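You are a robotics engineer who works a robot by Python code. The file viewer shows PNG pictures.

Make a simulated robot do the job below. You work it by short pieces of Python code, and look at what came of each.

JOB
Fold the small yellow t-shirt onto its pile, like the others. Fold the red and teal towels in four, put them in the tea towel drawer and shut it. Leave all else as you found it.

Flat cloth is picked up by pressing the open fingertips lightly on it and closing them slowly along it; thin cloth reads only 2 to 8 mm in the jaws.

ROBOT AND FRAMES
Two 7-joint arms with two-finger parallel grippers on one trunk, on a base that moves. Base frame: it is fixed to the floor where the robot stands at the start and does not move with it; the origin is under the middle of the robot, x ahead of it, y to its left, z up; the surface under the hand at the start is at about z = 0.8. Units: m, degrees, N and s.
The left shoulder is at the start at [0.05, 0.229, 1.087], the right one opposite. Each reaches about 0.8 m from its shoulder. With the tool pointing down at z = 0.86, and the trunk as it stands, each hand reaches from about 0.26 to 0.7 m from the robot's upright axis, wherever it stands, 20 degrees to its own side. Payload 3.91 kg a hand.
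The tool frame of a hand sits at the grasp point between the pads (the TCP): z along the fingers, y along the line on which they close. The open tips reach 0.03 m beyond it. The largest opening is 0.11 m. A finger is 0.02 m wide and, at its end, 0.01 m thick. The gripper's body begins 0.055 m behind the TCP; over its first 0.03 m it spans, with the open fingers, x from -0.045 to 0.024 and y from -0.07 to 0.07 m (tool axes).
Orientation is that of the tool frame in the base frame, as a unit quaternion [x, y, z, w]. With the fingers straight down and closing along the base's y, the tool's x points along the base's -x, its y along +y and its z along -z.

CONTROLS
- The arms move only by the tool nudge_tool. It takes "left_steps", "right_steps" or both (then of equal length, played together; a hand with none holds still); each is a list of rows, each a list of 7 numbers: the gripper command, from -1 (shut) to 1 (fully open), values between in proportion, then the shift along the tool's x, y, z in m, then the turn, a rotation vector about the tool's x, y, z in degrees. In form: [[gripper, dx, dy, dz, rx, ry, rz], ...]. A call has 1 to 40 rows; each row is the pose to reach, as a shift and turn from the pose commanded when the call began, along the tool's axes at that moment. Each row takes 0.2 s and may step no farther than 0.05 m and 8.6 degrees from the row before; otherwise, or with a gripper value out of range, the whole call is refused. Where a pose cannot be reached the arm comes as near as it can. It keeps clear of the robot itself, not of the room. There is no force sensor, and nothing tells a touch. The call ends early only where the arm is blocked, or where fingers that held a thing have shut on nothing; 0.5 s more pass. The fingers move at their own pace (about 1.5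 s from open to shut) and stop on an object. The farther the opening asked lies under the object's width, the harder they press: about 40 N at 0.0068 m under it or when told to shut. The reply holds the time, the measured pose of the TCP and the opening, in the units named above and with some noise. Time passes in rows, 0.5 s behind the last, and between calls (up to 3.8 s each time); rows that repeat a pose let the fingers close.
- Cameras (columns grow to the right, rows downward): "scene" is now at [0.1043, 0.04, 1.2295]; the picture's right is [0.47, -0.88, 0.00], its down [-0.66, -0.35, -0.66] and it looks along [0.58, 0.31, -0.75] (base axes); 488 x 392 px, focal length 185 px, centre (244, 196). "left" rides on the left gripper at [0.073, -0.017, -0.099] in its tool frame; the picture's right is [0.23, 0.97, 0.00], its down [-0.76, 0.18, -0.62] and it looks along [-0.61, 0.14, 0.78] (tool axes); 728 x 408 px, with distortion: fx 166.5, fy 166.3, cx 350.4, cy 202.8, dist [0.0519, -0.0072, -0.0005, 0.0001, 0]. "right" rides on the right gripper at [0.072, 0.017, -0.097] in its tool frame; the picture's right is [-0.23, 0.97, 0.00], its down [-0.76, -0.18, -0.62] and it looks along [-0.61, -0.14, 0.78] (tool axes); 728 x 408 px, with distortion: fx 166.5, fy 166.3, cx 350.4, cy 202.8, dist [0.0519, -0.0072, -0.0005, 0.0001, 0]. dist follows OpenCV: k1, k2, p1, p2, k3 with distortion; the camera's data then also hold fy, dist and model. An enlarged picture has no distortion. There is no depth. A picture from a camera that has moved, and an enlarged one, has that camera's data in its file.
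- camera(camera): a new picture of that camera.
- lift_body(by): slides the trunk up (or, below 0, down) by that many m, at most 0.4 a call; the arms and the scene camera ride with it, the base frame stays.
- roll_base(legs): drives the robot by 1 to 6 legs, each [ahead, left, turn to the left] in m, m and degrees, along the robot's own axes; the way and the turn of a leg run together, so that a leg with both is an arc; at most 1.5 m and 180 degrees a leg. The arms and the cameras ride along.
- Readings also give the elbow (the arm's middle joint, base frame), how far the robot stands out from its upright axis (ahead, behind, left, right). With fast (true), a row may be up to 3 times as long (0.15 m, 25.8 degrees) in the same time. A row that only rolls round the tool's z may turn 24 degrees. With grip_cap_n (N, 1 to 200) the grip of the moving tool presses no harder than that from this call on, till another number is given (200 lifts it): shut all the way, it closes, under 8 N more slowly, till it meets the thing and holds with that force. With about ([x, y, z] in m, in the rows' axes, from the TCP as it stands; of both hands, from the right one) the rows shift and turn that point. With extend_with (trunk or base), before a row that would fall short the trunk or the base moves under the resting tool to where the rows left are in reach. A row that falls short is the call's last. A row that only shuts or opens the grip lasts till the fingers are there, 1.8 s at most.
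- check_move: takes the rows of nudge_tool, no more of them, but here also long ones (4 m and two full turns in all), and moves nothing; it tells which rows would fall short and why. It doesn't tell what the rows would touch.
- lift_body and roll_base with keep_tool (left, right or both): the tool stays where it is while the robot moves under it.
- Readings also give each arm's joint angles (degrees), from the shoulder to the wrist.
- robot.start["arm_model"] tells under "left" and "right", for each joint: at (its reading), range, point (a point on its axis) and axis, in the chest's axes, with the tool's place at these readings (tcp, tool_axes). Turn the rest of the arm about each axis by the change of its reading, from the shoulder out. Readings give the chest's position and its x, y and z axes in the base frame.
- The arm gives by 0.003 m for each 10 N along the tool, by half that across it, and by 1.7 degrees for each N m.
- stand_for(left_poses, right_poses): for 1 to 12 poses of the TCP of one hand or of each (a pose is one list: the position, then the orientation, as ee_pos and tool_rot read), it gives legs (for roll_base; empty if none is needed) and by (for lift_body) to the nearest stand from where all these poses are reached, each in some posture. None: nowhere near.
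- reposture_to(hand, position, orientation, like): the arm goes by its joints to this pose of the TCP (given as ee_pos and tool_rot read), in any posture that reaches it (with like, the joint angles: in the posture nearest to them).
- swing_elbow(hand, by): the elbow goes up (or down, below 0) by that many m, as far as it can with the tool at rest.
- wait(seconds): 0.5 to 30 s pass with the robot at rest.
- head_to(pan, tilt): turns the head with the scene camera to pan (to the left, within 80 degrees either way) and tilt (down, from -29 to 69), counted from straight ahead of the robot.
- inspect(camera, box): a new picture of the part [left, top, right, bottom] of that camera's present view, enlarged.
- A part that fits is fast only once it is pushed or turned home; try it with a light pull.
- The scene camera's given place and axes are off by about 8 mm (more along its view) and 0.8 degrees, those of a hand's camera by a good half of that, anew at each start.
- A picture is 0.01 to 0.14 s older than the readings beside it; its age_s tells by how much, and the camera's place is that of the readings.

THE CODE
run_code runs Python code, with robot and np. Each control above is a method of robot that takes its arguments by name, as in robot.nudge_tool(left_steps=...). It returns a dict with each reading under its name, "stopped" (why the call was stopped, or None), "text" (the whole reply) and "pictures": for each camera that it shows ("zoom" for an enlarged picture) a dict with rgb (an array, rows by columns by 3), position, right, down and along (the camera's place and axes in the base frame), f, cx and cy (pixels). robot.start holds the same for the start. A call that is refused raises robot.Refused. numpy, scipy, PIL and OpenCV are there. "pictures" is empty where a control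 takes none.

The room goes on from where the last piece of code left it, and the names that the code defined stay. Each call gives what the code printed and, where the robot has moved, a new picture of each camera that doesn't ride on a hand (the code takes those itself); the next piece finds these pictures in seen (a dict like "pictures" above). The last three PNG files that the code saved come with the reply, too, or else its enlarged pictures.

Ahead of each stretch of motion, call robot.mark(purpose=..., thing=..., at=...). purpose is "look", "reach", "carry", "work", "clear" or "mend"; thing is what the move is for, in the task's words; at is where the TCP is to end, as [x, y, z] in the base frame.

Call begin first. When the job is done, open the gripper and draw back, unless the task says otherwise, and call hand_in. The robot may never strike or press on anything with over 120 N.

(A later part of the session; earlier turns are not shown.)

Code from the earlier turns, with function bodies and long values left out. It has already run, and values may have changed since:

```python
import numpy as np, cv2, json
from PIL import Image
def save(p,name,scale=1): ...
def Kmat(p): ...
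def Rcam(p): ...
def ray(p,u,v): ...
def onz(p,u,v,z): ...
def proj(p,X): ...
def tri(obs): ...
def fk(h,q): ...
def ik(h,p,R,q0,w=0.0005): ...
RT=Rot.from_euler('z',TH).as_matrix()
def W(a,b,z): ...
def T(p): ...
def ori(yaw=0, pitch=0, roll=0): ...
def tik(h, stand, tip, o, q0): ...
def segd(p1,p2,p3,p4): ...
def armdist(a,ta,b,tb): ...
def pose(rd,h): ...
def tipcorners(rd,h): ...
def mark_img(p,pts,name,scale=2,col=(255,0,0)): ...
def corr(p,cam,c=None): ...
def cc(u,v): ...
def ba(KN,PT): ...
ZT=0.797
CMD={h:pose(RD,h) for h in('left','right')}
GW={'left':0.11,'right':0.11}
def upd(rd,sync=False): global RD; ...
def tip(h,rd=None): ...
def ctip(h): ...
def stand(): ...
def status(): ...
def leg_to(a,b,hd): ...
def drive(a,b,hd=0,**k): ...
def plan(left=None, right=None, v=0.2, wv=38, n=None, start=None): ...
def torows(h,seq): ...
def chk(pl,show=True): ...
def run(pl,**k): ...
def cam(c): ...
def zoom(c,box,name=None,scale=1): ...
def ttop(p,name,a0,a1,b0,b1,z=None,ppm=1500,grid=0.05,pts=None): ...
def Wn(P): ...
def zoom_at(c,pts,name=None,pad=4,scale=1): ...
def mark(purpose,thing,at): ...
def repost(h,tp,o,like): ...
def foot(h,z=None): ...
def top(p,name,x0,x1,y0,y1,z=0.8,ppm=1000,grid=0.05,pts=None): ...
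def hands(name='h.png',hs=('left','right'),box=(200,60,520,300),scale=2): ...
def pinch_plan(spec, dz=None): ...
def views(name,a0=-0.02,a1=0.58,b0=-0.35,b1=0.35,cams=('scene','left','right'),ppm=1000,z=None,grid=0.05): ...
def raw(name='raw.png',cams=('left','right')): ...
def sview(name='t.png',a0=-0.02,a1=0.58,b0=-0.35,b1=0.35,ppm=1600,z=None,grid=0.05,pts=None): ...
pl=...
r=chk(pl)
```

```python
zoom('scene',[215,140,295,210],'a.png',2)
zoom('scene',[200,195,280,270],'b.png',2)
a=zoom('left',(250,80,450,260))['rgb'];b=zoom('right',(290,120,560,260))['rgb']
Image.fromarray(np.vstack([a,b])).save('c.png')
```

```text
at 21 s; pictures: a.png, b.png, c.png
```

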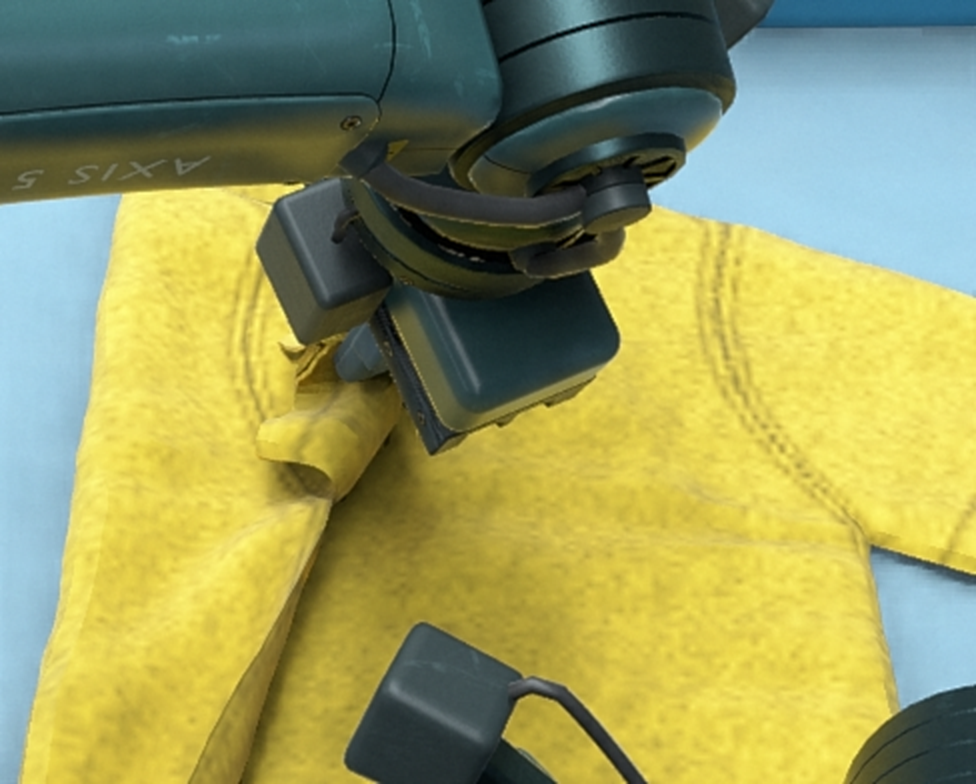

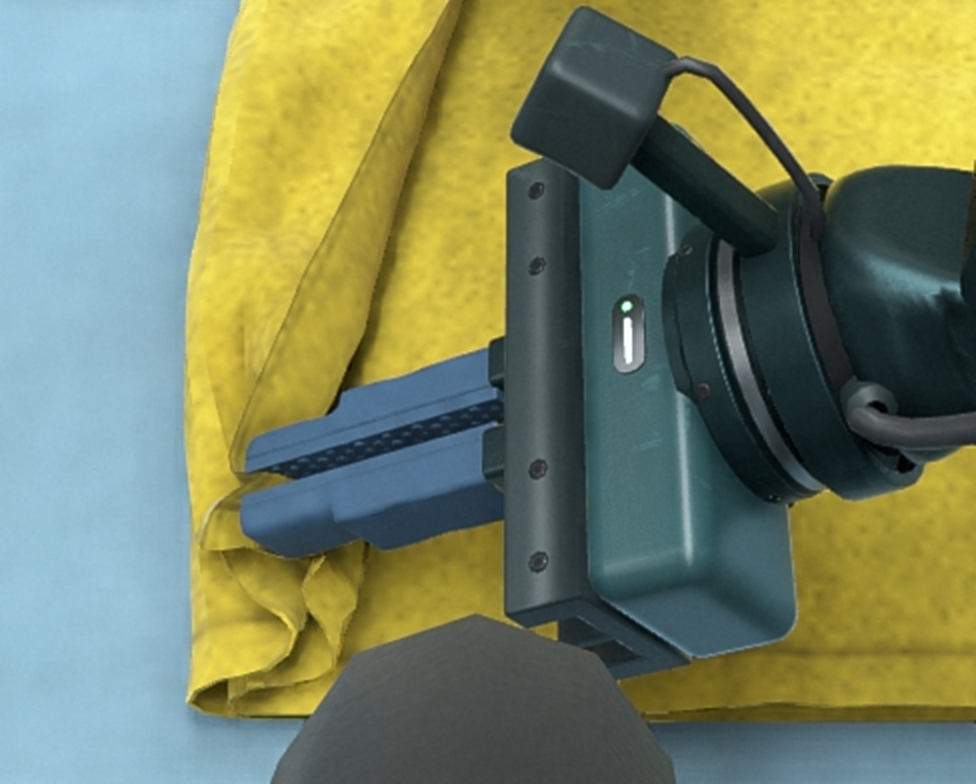

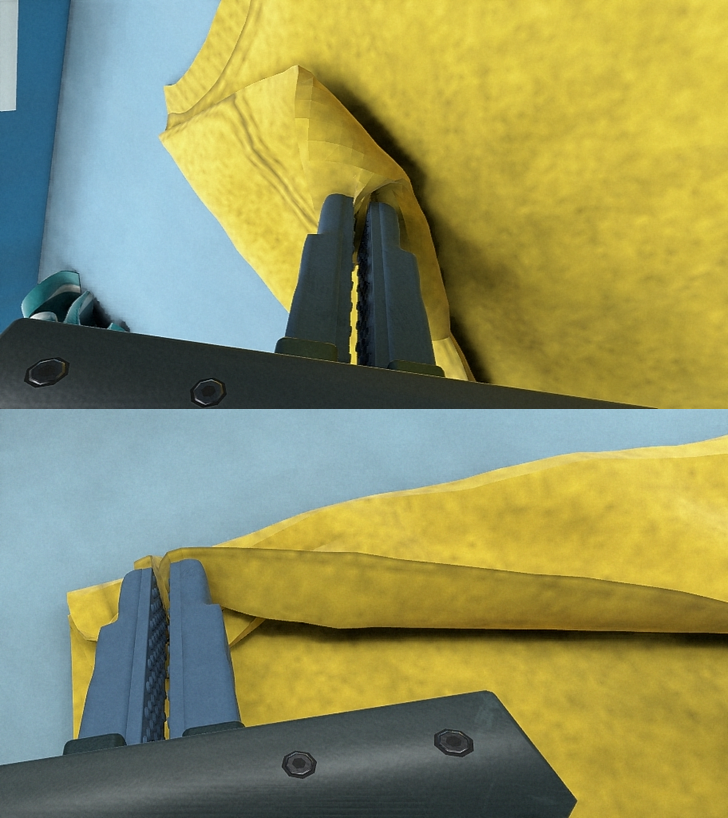

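```python
pl=plan(left=[((0.385,-0.030,0.824),(122.4,30,17),0)],right=[((0.114,0.028,0.823),(-90,0,60),0)],v=0.07)
r=chk(pl)
if 'every row' in r['text']:
    run(pl); status()
    zoom('scene',[205,140,305,270],'a.png',2)
    a=zoom('left',(250,80,450,260))['rgb'];b=zoom('right',(290,120,560,260))['rgb']
    Image.fromarray(np.vstack([a,b])).save('c.png')
```

```text
3 rows: every row is in reach
t 22.3 stand [-0.21   0.003  0.1    1.157]
left tip [ 0.3846 -0.0305  0.8235] cmd [ 0.385 -0.03   0.824] rot err 0.2 w 0.0042 q [77.8, -8.1, -102.7, 54.4, -128.8, 77.6, 11.0] elb [0.13 0.17 1.09]
right tip [0.1145 0.0285 0.8237] cmd [0.114 0.028 0.823] rot err 0.3 w 0.0044 q [51.3, 45.3, -90.1, 114.6, -88.1, 22.9, -44.7] elb [ 0.02 -0.44  1.01]
at 22 s; pictures: scene, a.png, c.png
```

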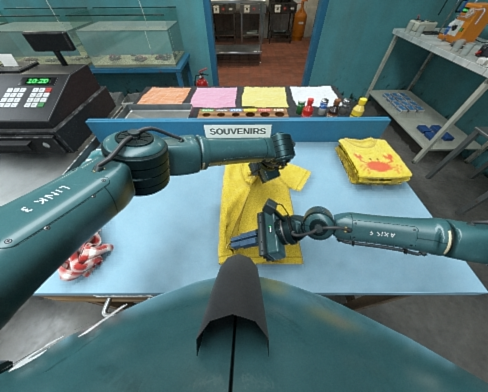

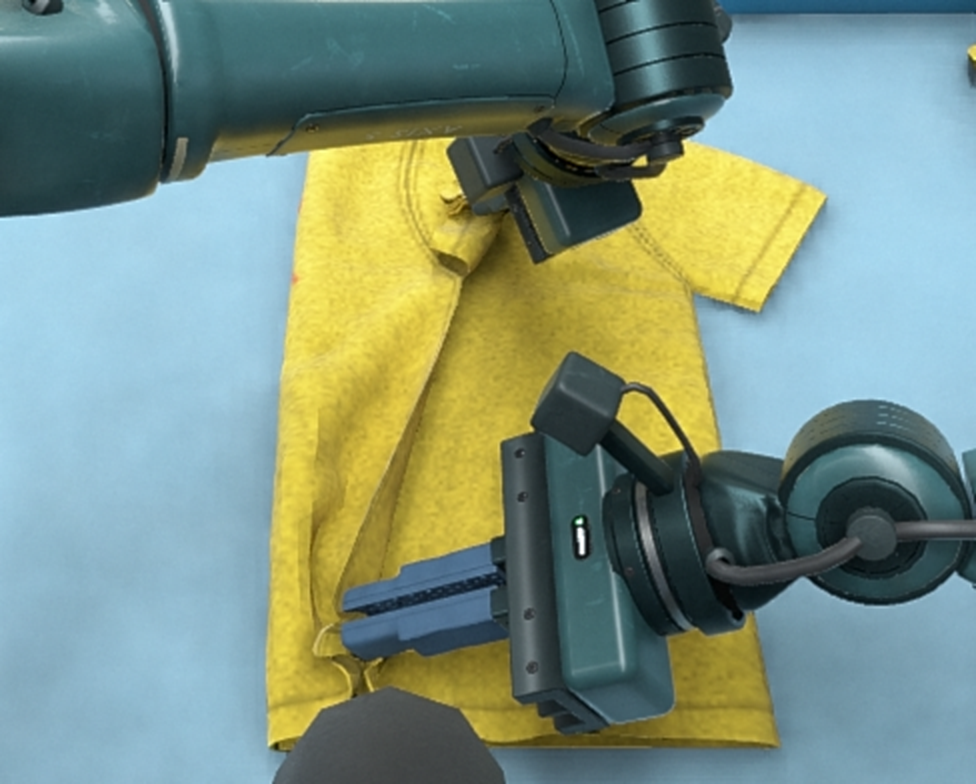

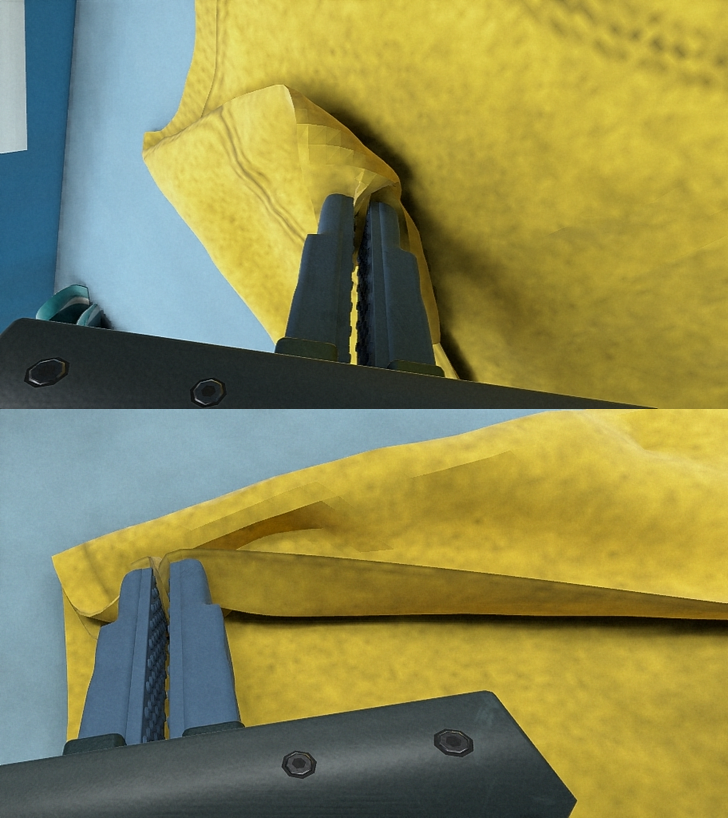

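```python
mark('mend','small yellow t-shirt, left side fold',(0.114,0.07,0.845))
pl=plan(left=[((0.386,0.02,0.875),(122.4,25,12),0),((0.387,0.095,0.912),(122.4,18,8),0),((0.387,0.055,0.878),(122.4,24,14),0),((0.387,0.026,0.83),(122.4,28,20),0)],
        right=[((0.114,0.058,0.848),(-90,0,60),0),((0.114,0.10,0.856),(-90,0,58),0),((0.114,0.084,0.847),(-90,0,66),0),((0.114,0.072,0.833),(-90,0,70),0)],v=0.13)
r=chk(pl)
if 'every row' in r['text']:
    run(pl); status(); sview()
    zoom('scene',[195,140,305,270],'a.png',2)
    a=zoom('left',(250,80,450,260))['rgb'];b=zoom('right',(290,120,560,260))['rgb']
    Image.fromarray(np.vstack([a,b])).save('c.png')
```

```text
13 rows: every row is in reach
t 25.5 stand [-0.21   0.003  0.1    1.156]
left tip [0.3867 0.0254 0.8299] cmd [0.387 0.026 0.83 ] rot err 0.3 w 0.0042 q [79.7, 0.3, -102.8, 62.9, -127.7, 80.4, 9.4] elb [0.14 0.21 1.1 ]
right tip [0.1142 0.0722 0.833 ] cmd [0.114 0.072 0.833] rot err 0.2 w 0.0044 q [43.8, 39.1, -84.6, 109.5, -73.8, 19.5, -62.5] elb [ 0.01 -0.41  0.98]
at 26 s; pictures: scene, t.png, a.png, c.png
```

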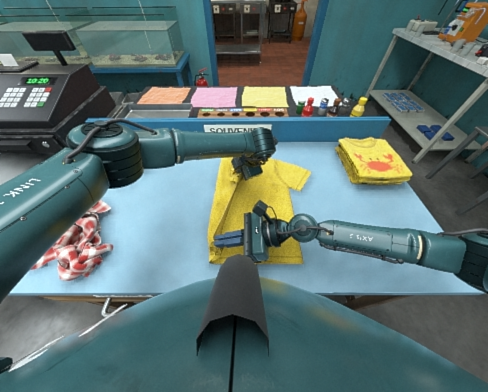

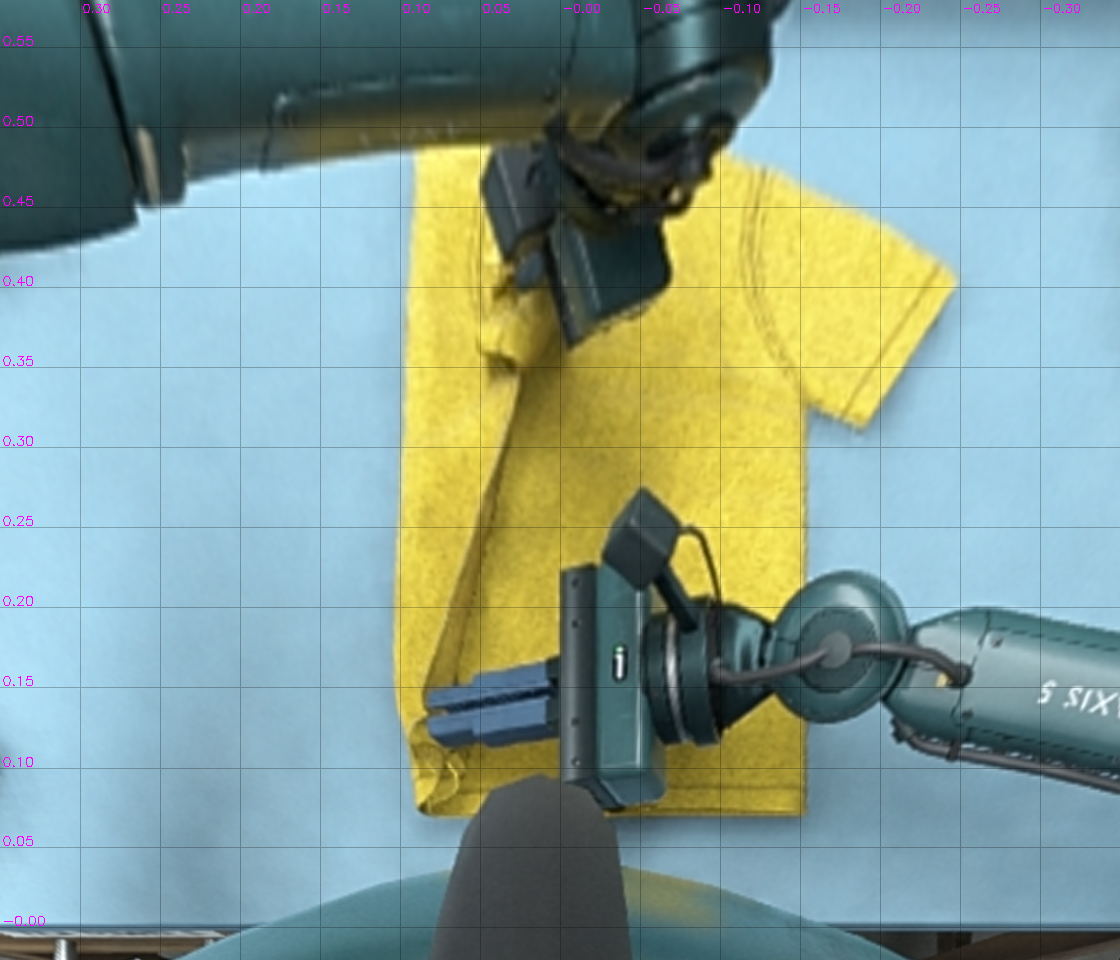

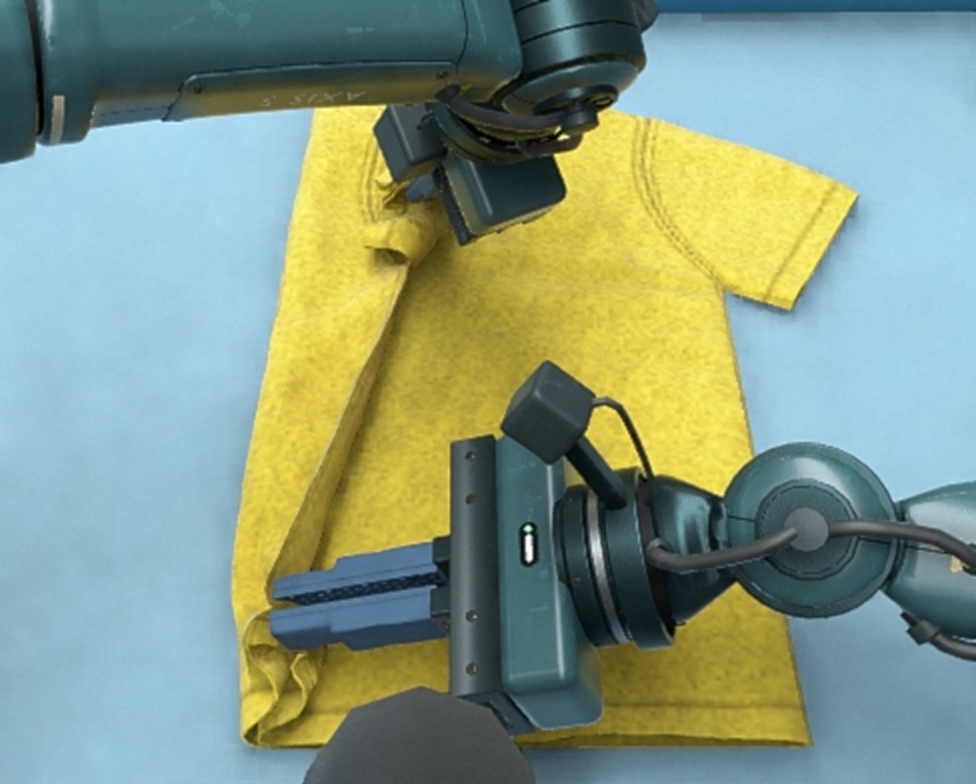

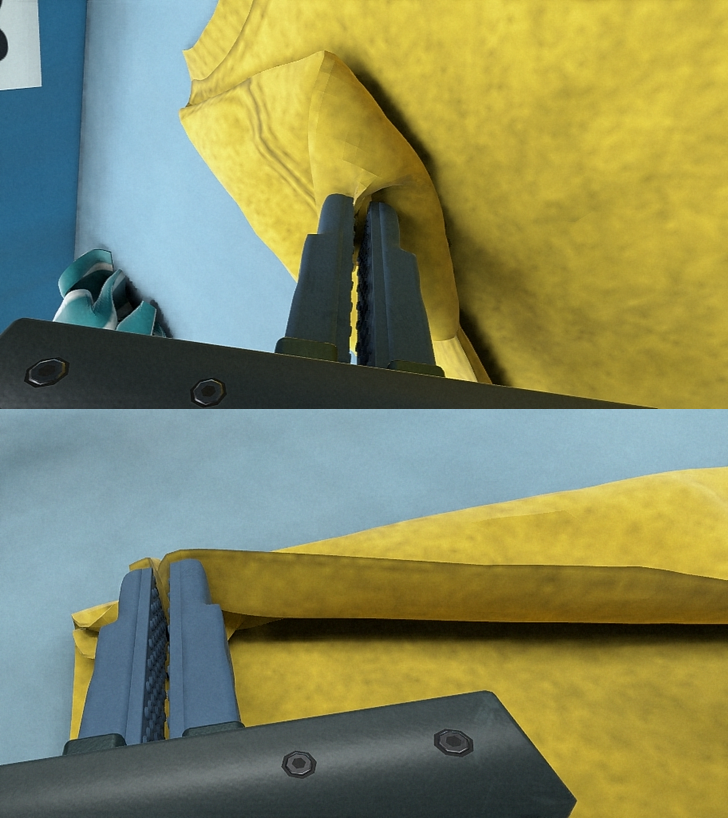

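```python
mark('clear','small yellow t-shirt, left side',(0.17,-0.12,0.93))
pl=plan(left=[((0.387,0.024,0.83),(122.4,28,20),0.035),((0.385,-0.015,0.845),(122.4,28,18),0.04),((0.33,-0.02,0.93),(115,15,5),0.04)],
        right=[((0.114,0.070,0.833),(-90,0,70),0.035),((0.114,0.025,0.842),(-90,0,66),0.04),((0.17,-0.14,0.92),(-98,0,35),0.04)],v=[0.1,0.1,0.22],n=[3,None,None])
r=chk(pl)
if 'every row' in r['text']:
    run(pl); status(); sview(); raw()
```

```text
12 rows: every row is in reach
t 29.1 stand [-0.21   0.003  0.1    1.158]
left tip [ 0.3295 -0.0206  0.9302] cmd [ 0.33 -0.02  0.93] rot err 0.1 w 0.0399 q [86.8, 4.6, -88.4, 73.6, -109.2, 89.7, 3.3] elb [0.15 0.23 1.14]
right tip [ 0.1702 -0.1404  0.9199] cmd [ 0.17 -0.14  0.92] rot err 0.1 w 0.0401 q [76.4, 64.4, -85.4, 119.5, -76.1, 58.5, -34.1] elb [-0.02 -0.5   1.12]
at 29 s; pictures: scene, t.png, raw.png
```

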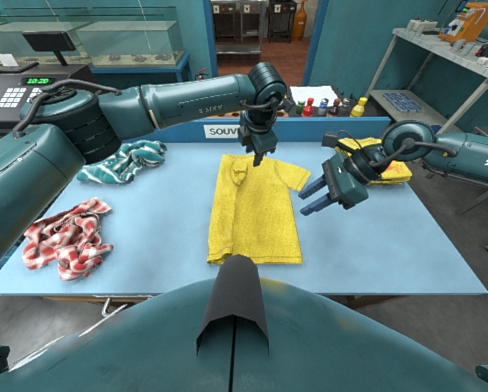

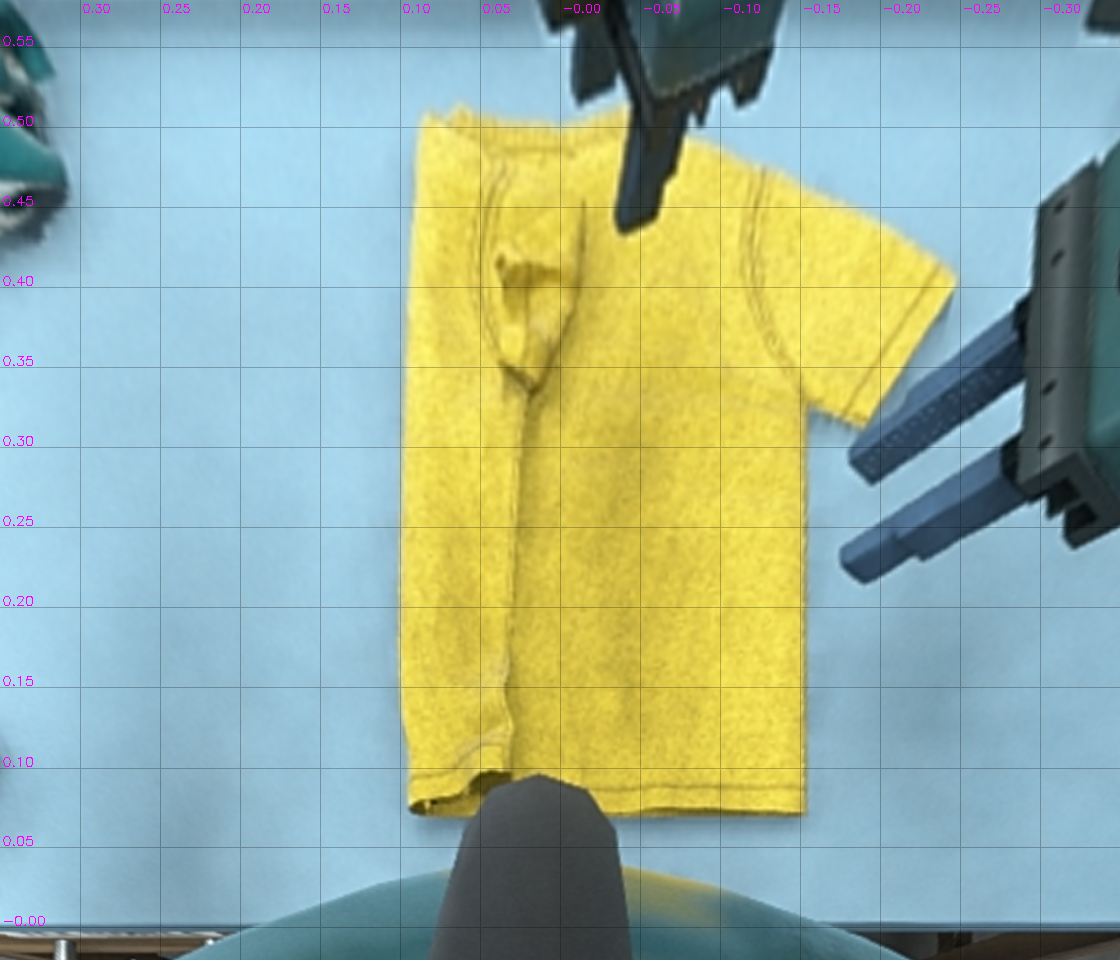

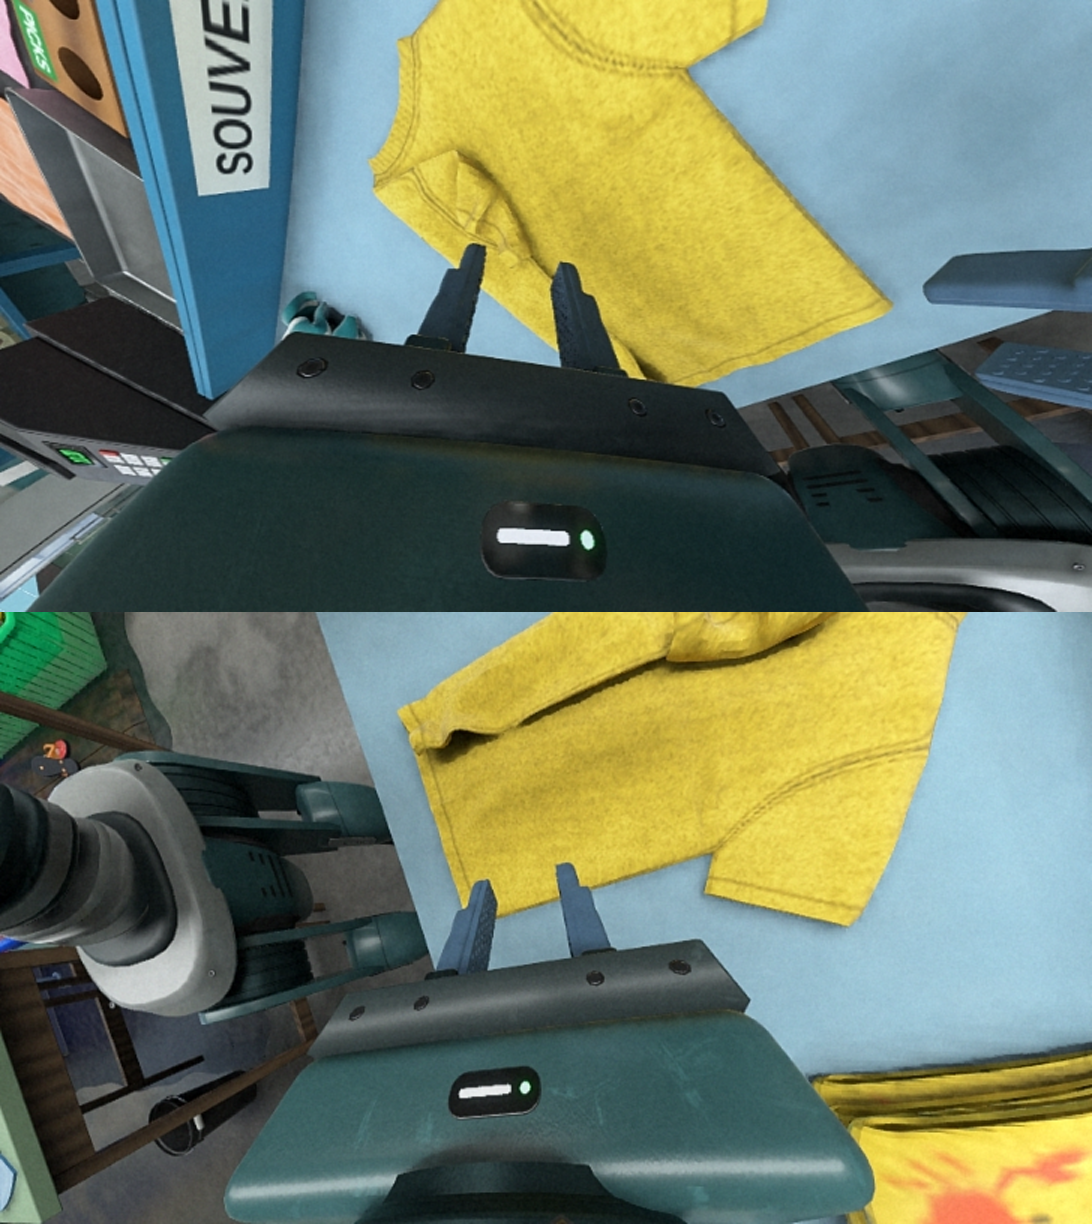

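```python
zoom('scene',[212,148,272,198],'a.png',2)
a=zoom('left',(240,85,380,190))['rgb'];b=zoom('right',(250,0,580,110))['rgb']
Image.fromarray(np.vstack([a,b])).save('c.png')
```

```text
at 29 s; pictures: a.png, c.png
```

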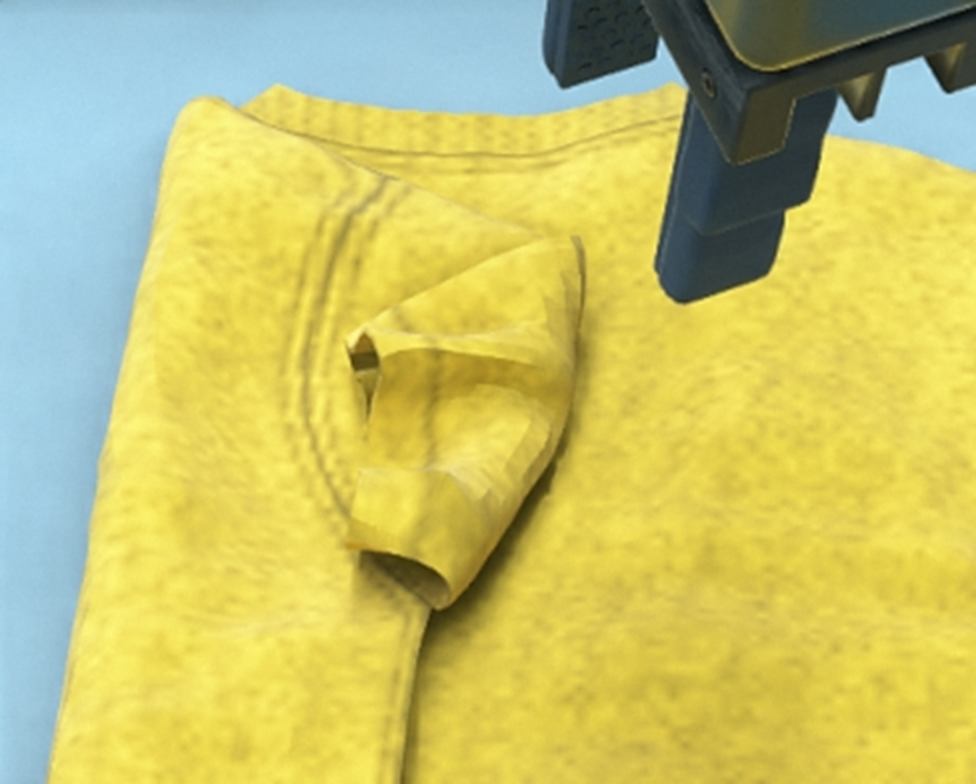

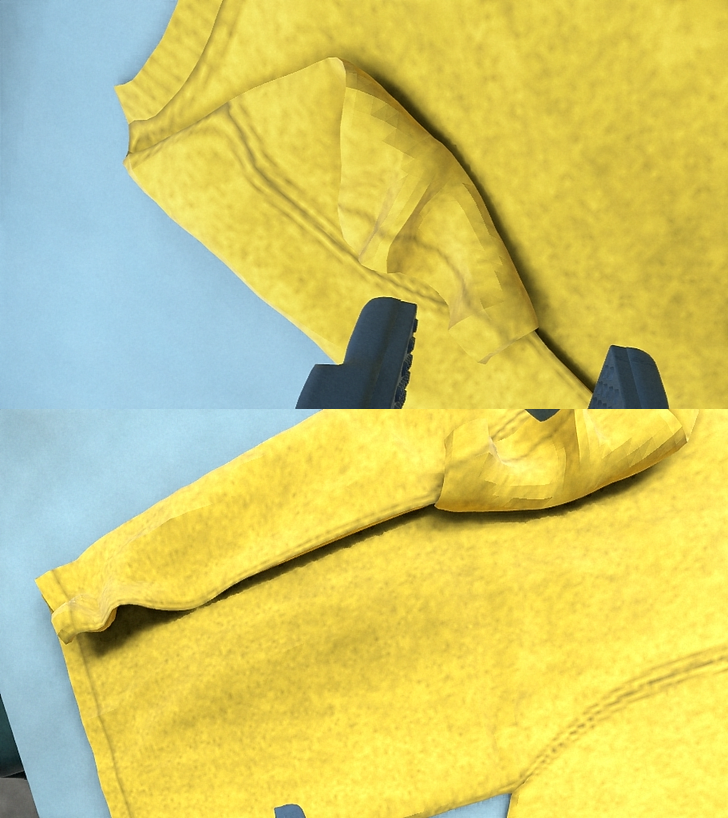

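```python
zs=zoom('scene',[212,148,272,198]);za=zoom('left',(240,85,380,190))
def tt(*obs):
    X,e=tri(obs); return T(X).round(4),e
for n,(s,l_) in dict(top=((350,343),(360,262)),bot=((348,545),(483,362)),far=((580,238),(340,58)),pit=((440,608),(537,330)),sh=((205,98),(128,162)),neck=((278,86),(116,86)),seam=((390,178),(228,103))).items():
    print(n,tt((zs,s[0]/2,s[1]/2),(za,*l_)))
```

```text
top (array([0.3842, 0.0382, 0.8344]), [0.003, 0.003])
bot (array([0.3263, 0.0375, 0.8317]), [0.0038, 0.0038])
far (array([ 0.4232, -0.0129,  0.8306]), [0.0035, 0.0035])
pit (array([0.3185, 0.0183, 0.82  ]), [0.0036, 0.0036])
sh (array([0.4783, 0.0765, 0.8265]), [0.0022, 0.0022])
neck (array([0.4981, 0.0607, 0.8147]), [0.0026, 0.0026])
seam (array([0.4548, 0.0313, 0.8214]), [0.0026, 0.0026])
at 29 s; pictures: 078_zoom.png, 079_zoom.png
```

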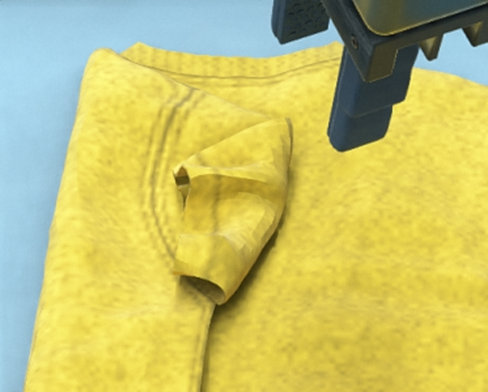

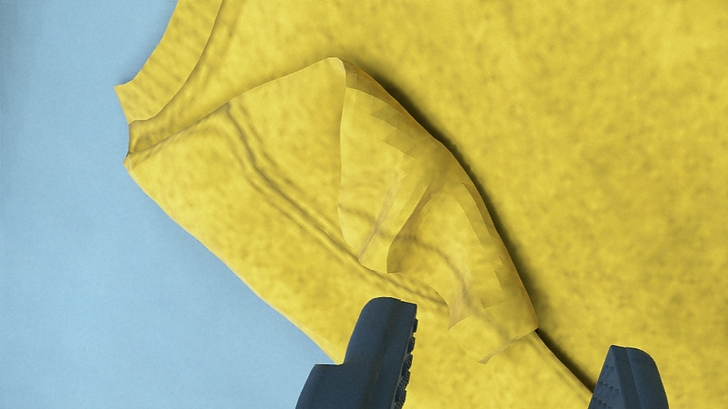

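```python
pl=plan(left=[((0.16,0.07,0.93),(100,5,0),0.04),((0.11,0.09,0.92),(90,0,0),0.04),((0.10,0.08,0.91),(90,0,0),0.04),((0.10,0.02,0.90),(90,0,0),0.04),((0.10,0.0,0.89),(90,0,0),0.04)],
        right=[((0.30,-0.08,0.90),(-95,0,32),0.03),((0.372,0.05,0.865),(-90,0,28),0.03),((0.372,0.058,0.817),(-90,0,25),0.03),((0.362,-0.075,0.814),(-90,0,20),0.03),((0.365,-0.11,0.87),(-100,0,15),0.035)],v=[0.22,0.2,0.1,0.09,0.15])
r=chk(pl)
if 'every row' in r['text']:
    mark('mend','small yellow t-shirt, smooth the left sleeve',(0.362,-0.075,0.84))
    run(pl); status(); sview(); raw()
```

```text
25 rows: every row is in reach
t 34.8 stand [-0.21   0.003  0.1    1.158]
left tip [ 1.002e-01 -5.000e-04  8.898e-01] cmd [ 0.1  -0.    0.89] rot err 0.4 w 0.0399 q [78.5, 16.7, -89.0, 117.2, -101.1, 92.9, 10.3] elb [0.13 0.3  1.1 ]
right tip [ 0.3652 -0.11    0.8701] cmd [ 0.365 -0.11   0.87 ] rot err 0.1 w 0.0347 q [83.9, 24.7, -93.8, 64.1, -80.1, 72.5, -43.2] elb [ 0.12 -0.34  1.13]
at 35 s; pictures: scene, t.png, raw.png
```

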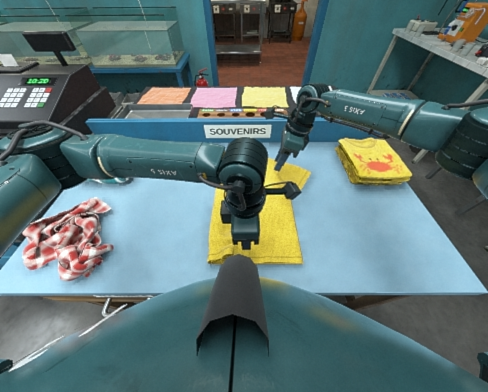

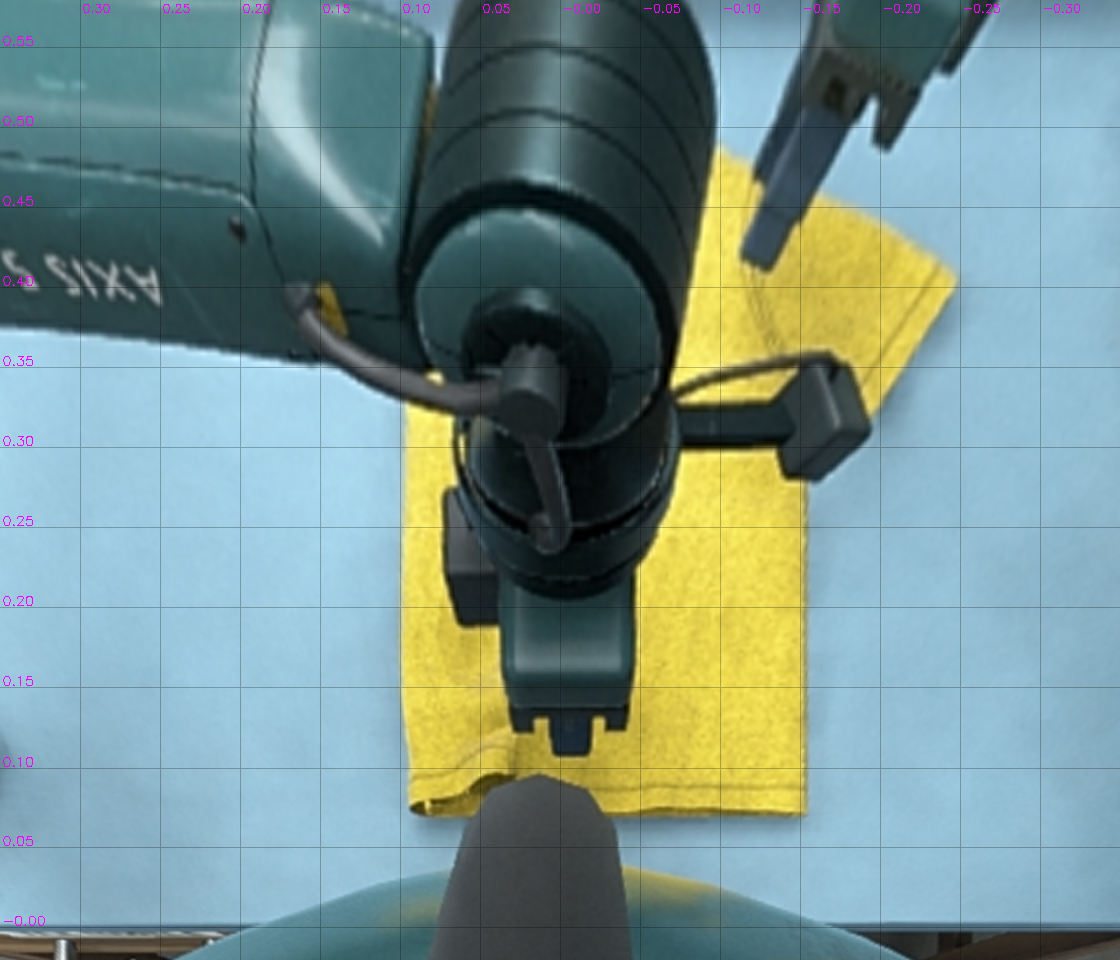

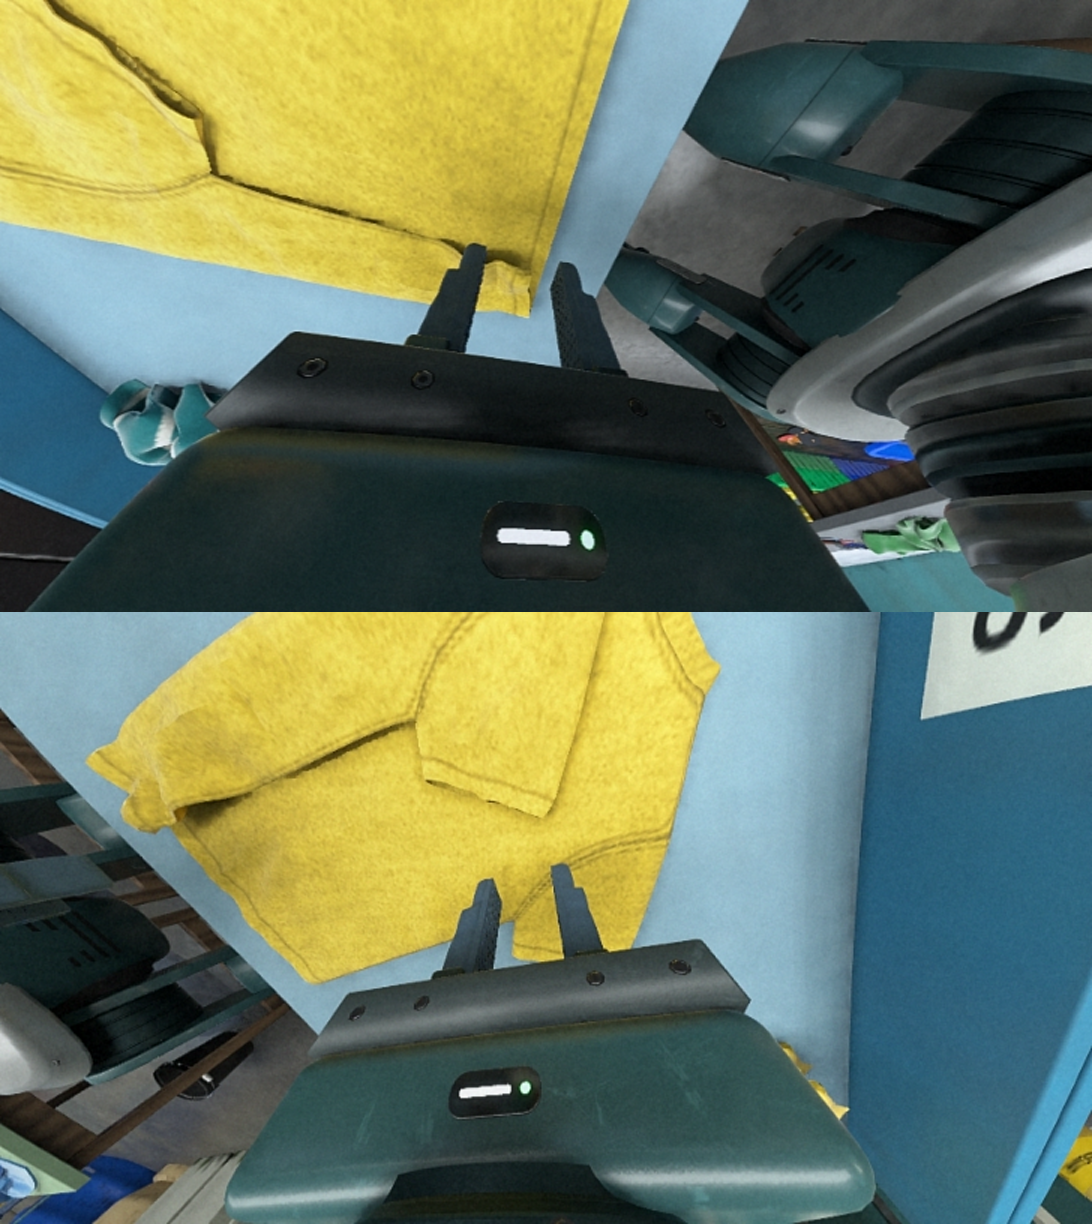

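```python
views('t.png',0.0,0.56,-0.3,0.15,cams=('left','right'),ppm=1700,z=0.805)
```

```text
at 35 s; pictures: t.png
```

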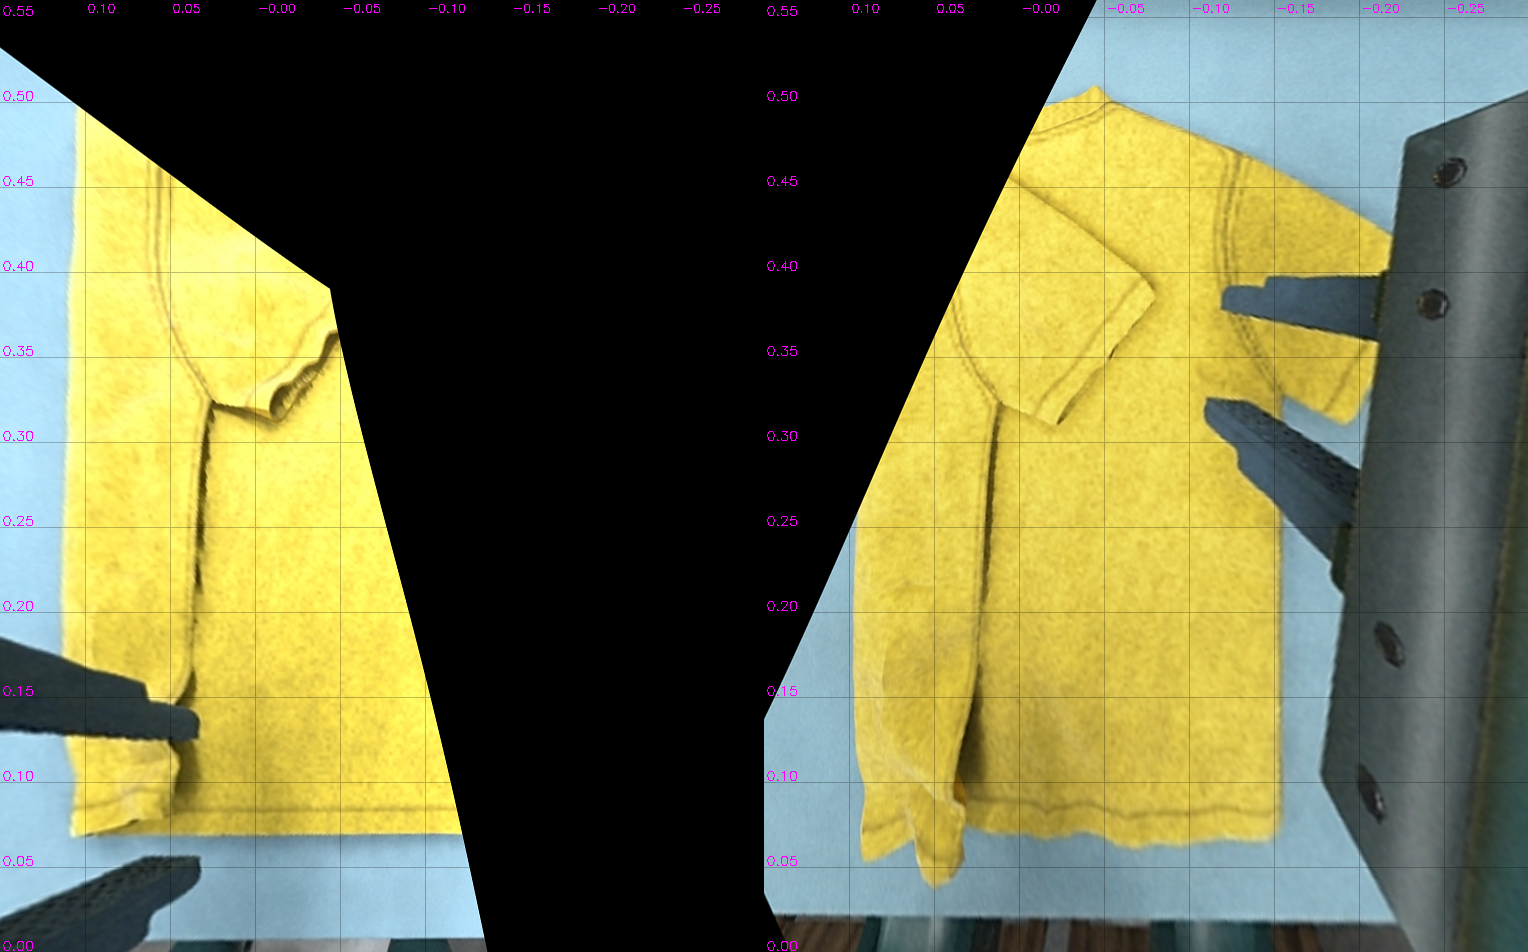

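```python
pl=plan(left=[((0.097,-0.12,0.85),(90,0,0),0.036),((0.097,-0.138,0.81),(90,0,0),0.036),((0.097,-0.138,0.7985),(90,0,0),0.036)],
        right=[((0.39,-0.20,0.85),(-170,8,2),0.04),((0.395,-0.212,0.81),(-180,5,0),0.04),((0.395,-0.212,0.7995),(-180,5,0),0.04)],v=[0.2,0.12,0.04])
r=chk(pl)
if 'every row' in r['text']:
    mark('reach','small yellow t-shirt, right sleeve and hem corner',(0.395,-0.212,0.83))
    run(pl); status(); hands(box=(250,150,450,270))
```

```text
14 rows: every row is in reach
t 38.0 stand [-0.21   0.003  0.1    1.158]
left tip [ 0.0962 -0.1391  0.8017] cmd [ 0.097  -0.138   0.7985] rot err 0.3 w 0.0342 q [70.8, -9.4, -97.8, 86.7, -108.8, 84.6, 8.4] elb [0.12 0.16 1.06]
right tip [ 0.3955 -0.2111  0.802 ] cmd [ 0.395  -0.212   0.7995] rot err 0.2 w 0.0378 q [80.9, 24.8, -101.3, 55.3, -91.0, 68.7, 32.0] elb [ 0.12 -0.34  1.11]
at 38 s; pictures: scene, h.png
```

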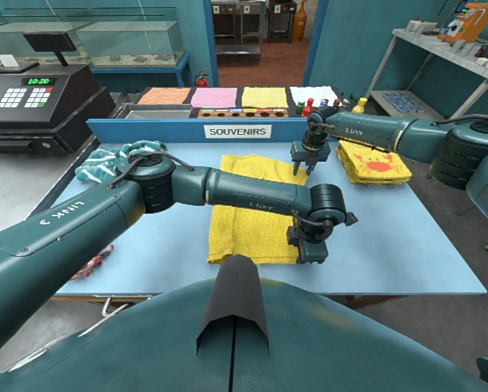

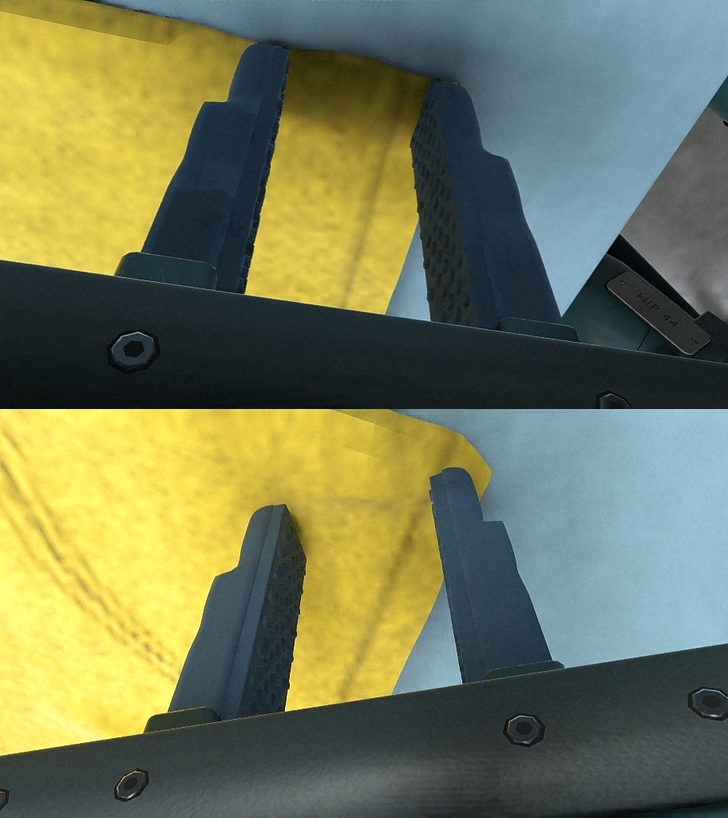

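```python
mark('work','small yellow t-shirt, fold the right side in',(0.395,0.02,0.85))
GW['left']=0.0342;GW['right']=0.038
run(pinch_plan({'left':(0.013,0,0),'right':(0,0.016,0)})); status()
hands(box=(250,150,450,270)); sview()
```

```text
t 39.8 stand [-0.21   0.003  0.1    1.158]
left tip [ 0.108  -0.1396  0.8018] cmd [ 0.11   -0.138   0.7985] rot err 0.3 w 0.0048 q [71.1, -9.3, -97.4, 84.7, -108.3, 84.2, 6.2] elb [0.12 0.16 1.06]
right tip [ 0.3952 -0.1959  0.8021] cmd [ 0.395  -0.196   0.7995] rot err 0.4 w 0.0046 q [80.9, 23.4, -101.3, 55.5, -91.4, 68.5, 33.9] elb [ 0.12 -0.33  1.11]
at 40 s; pictures: scene, h.png, t.png
```

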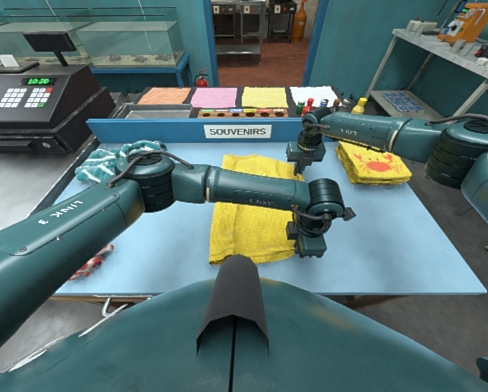

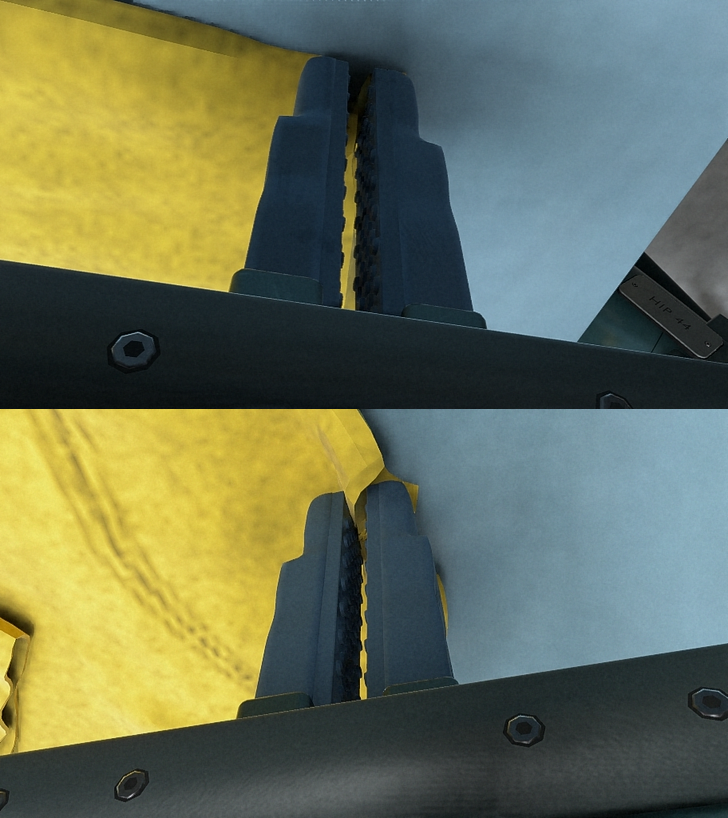

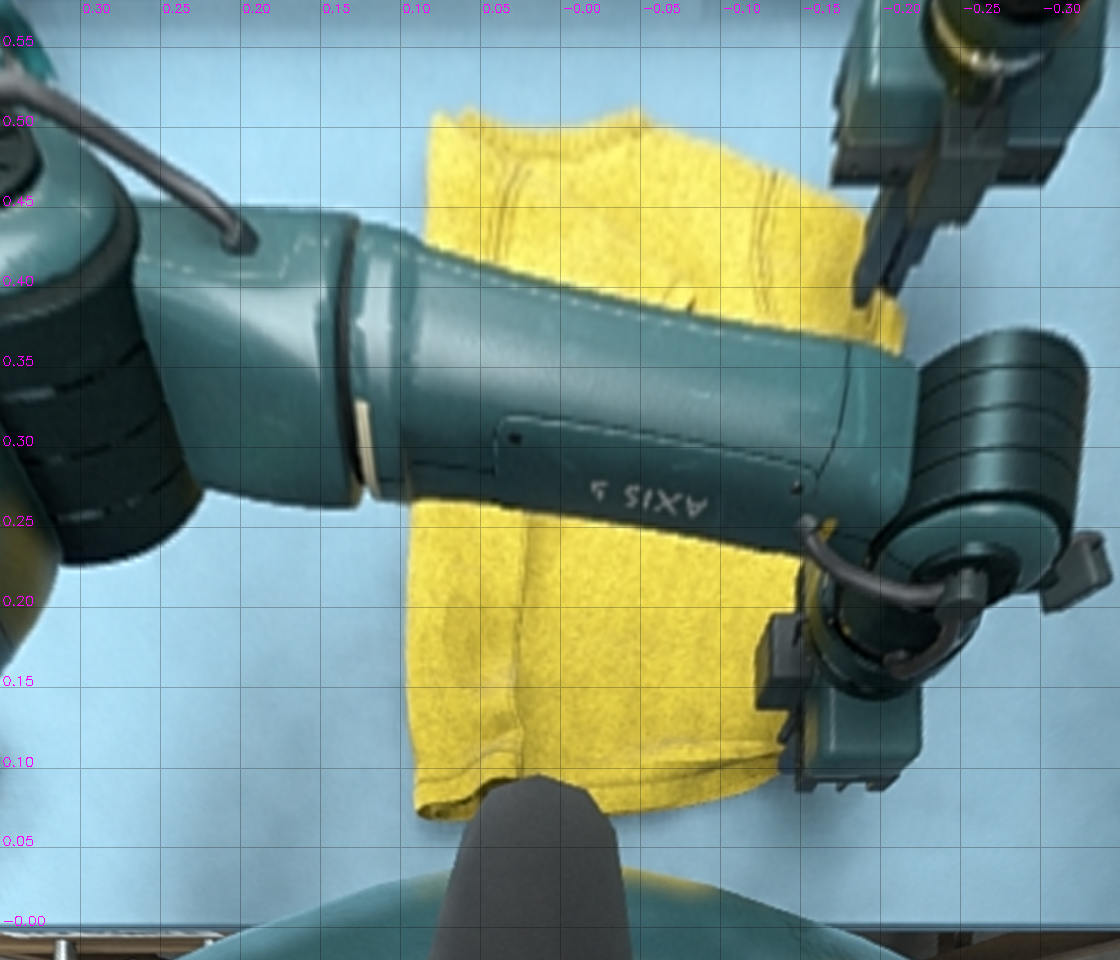

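```python
pl=plan(right=[((0.395,-0.175,0.86),(-180,10,0),0),((0.395,-0.09,0.903),(-180,20,-5),0),((0.395,-0.02,0.87),(-180,28,-10),0),((0.395,0.012,0.826),(-180,32,-12),0)],
        left=[((0.110,-0.128,0.832),(90,0,-10),0),((0.110,-0.095,0.851),(90,0,-33),0),((0.110,-0.072,0.844),(90,0,-54),0),((0.110,-0.058,0.831),(90,0,-68),0)],v=0.13)
r=chk(pl)
if 'every row' in r['text']:
    run(pl); status(); sview()
    zoom('scene',[175,140,295,270],'a.png',2); raw()
```

```text
13 rows: every row is in reach
t 42.9 stand [-0.21   0.003  0.1    1.159]
left tip [ 0.1106 -0.0581  0.8313] cmd [ 0.11  -0.058  0.831] rot err 0.3 w 0.0029 q [44.0, 41.5, -84.7, 111.4, -77.9, 20.5, -58.7] elb [0.01 0.42 0.98]
right tip [0.3951 0.0128 0.8259] cmd [0.395 0.012 0.826] rot err 0.2 w 0.0044 q [84.5, -3.8, -113.2, 61.1, -120.4, 67.6, 75.7] elb [ 0.14 -0.19  1.12]
at 44 s; pictures: scene, t.png, a.png, raw.png
```

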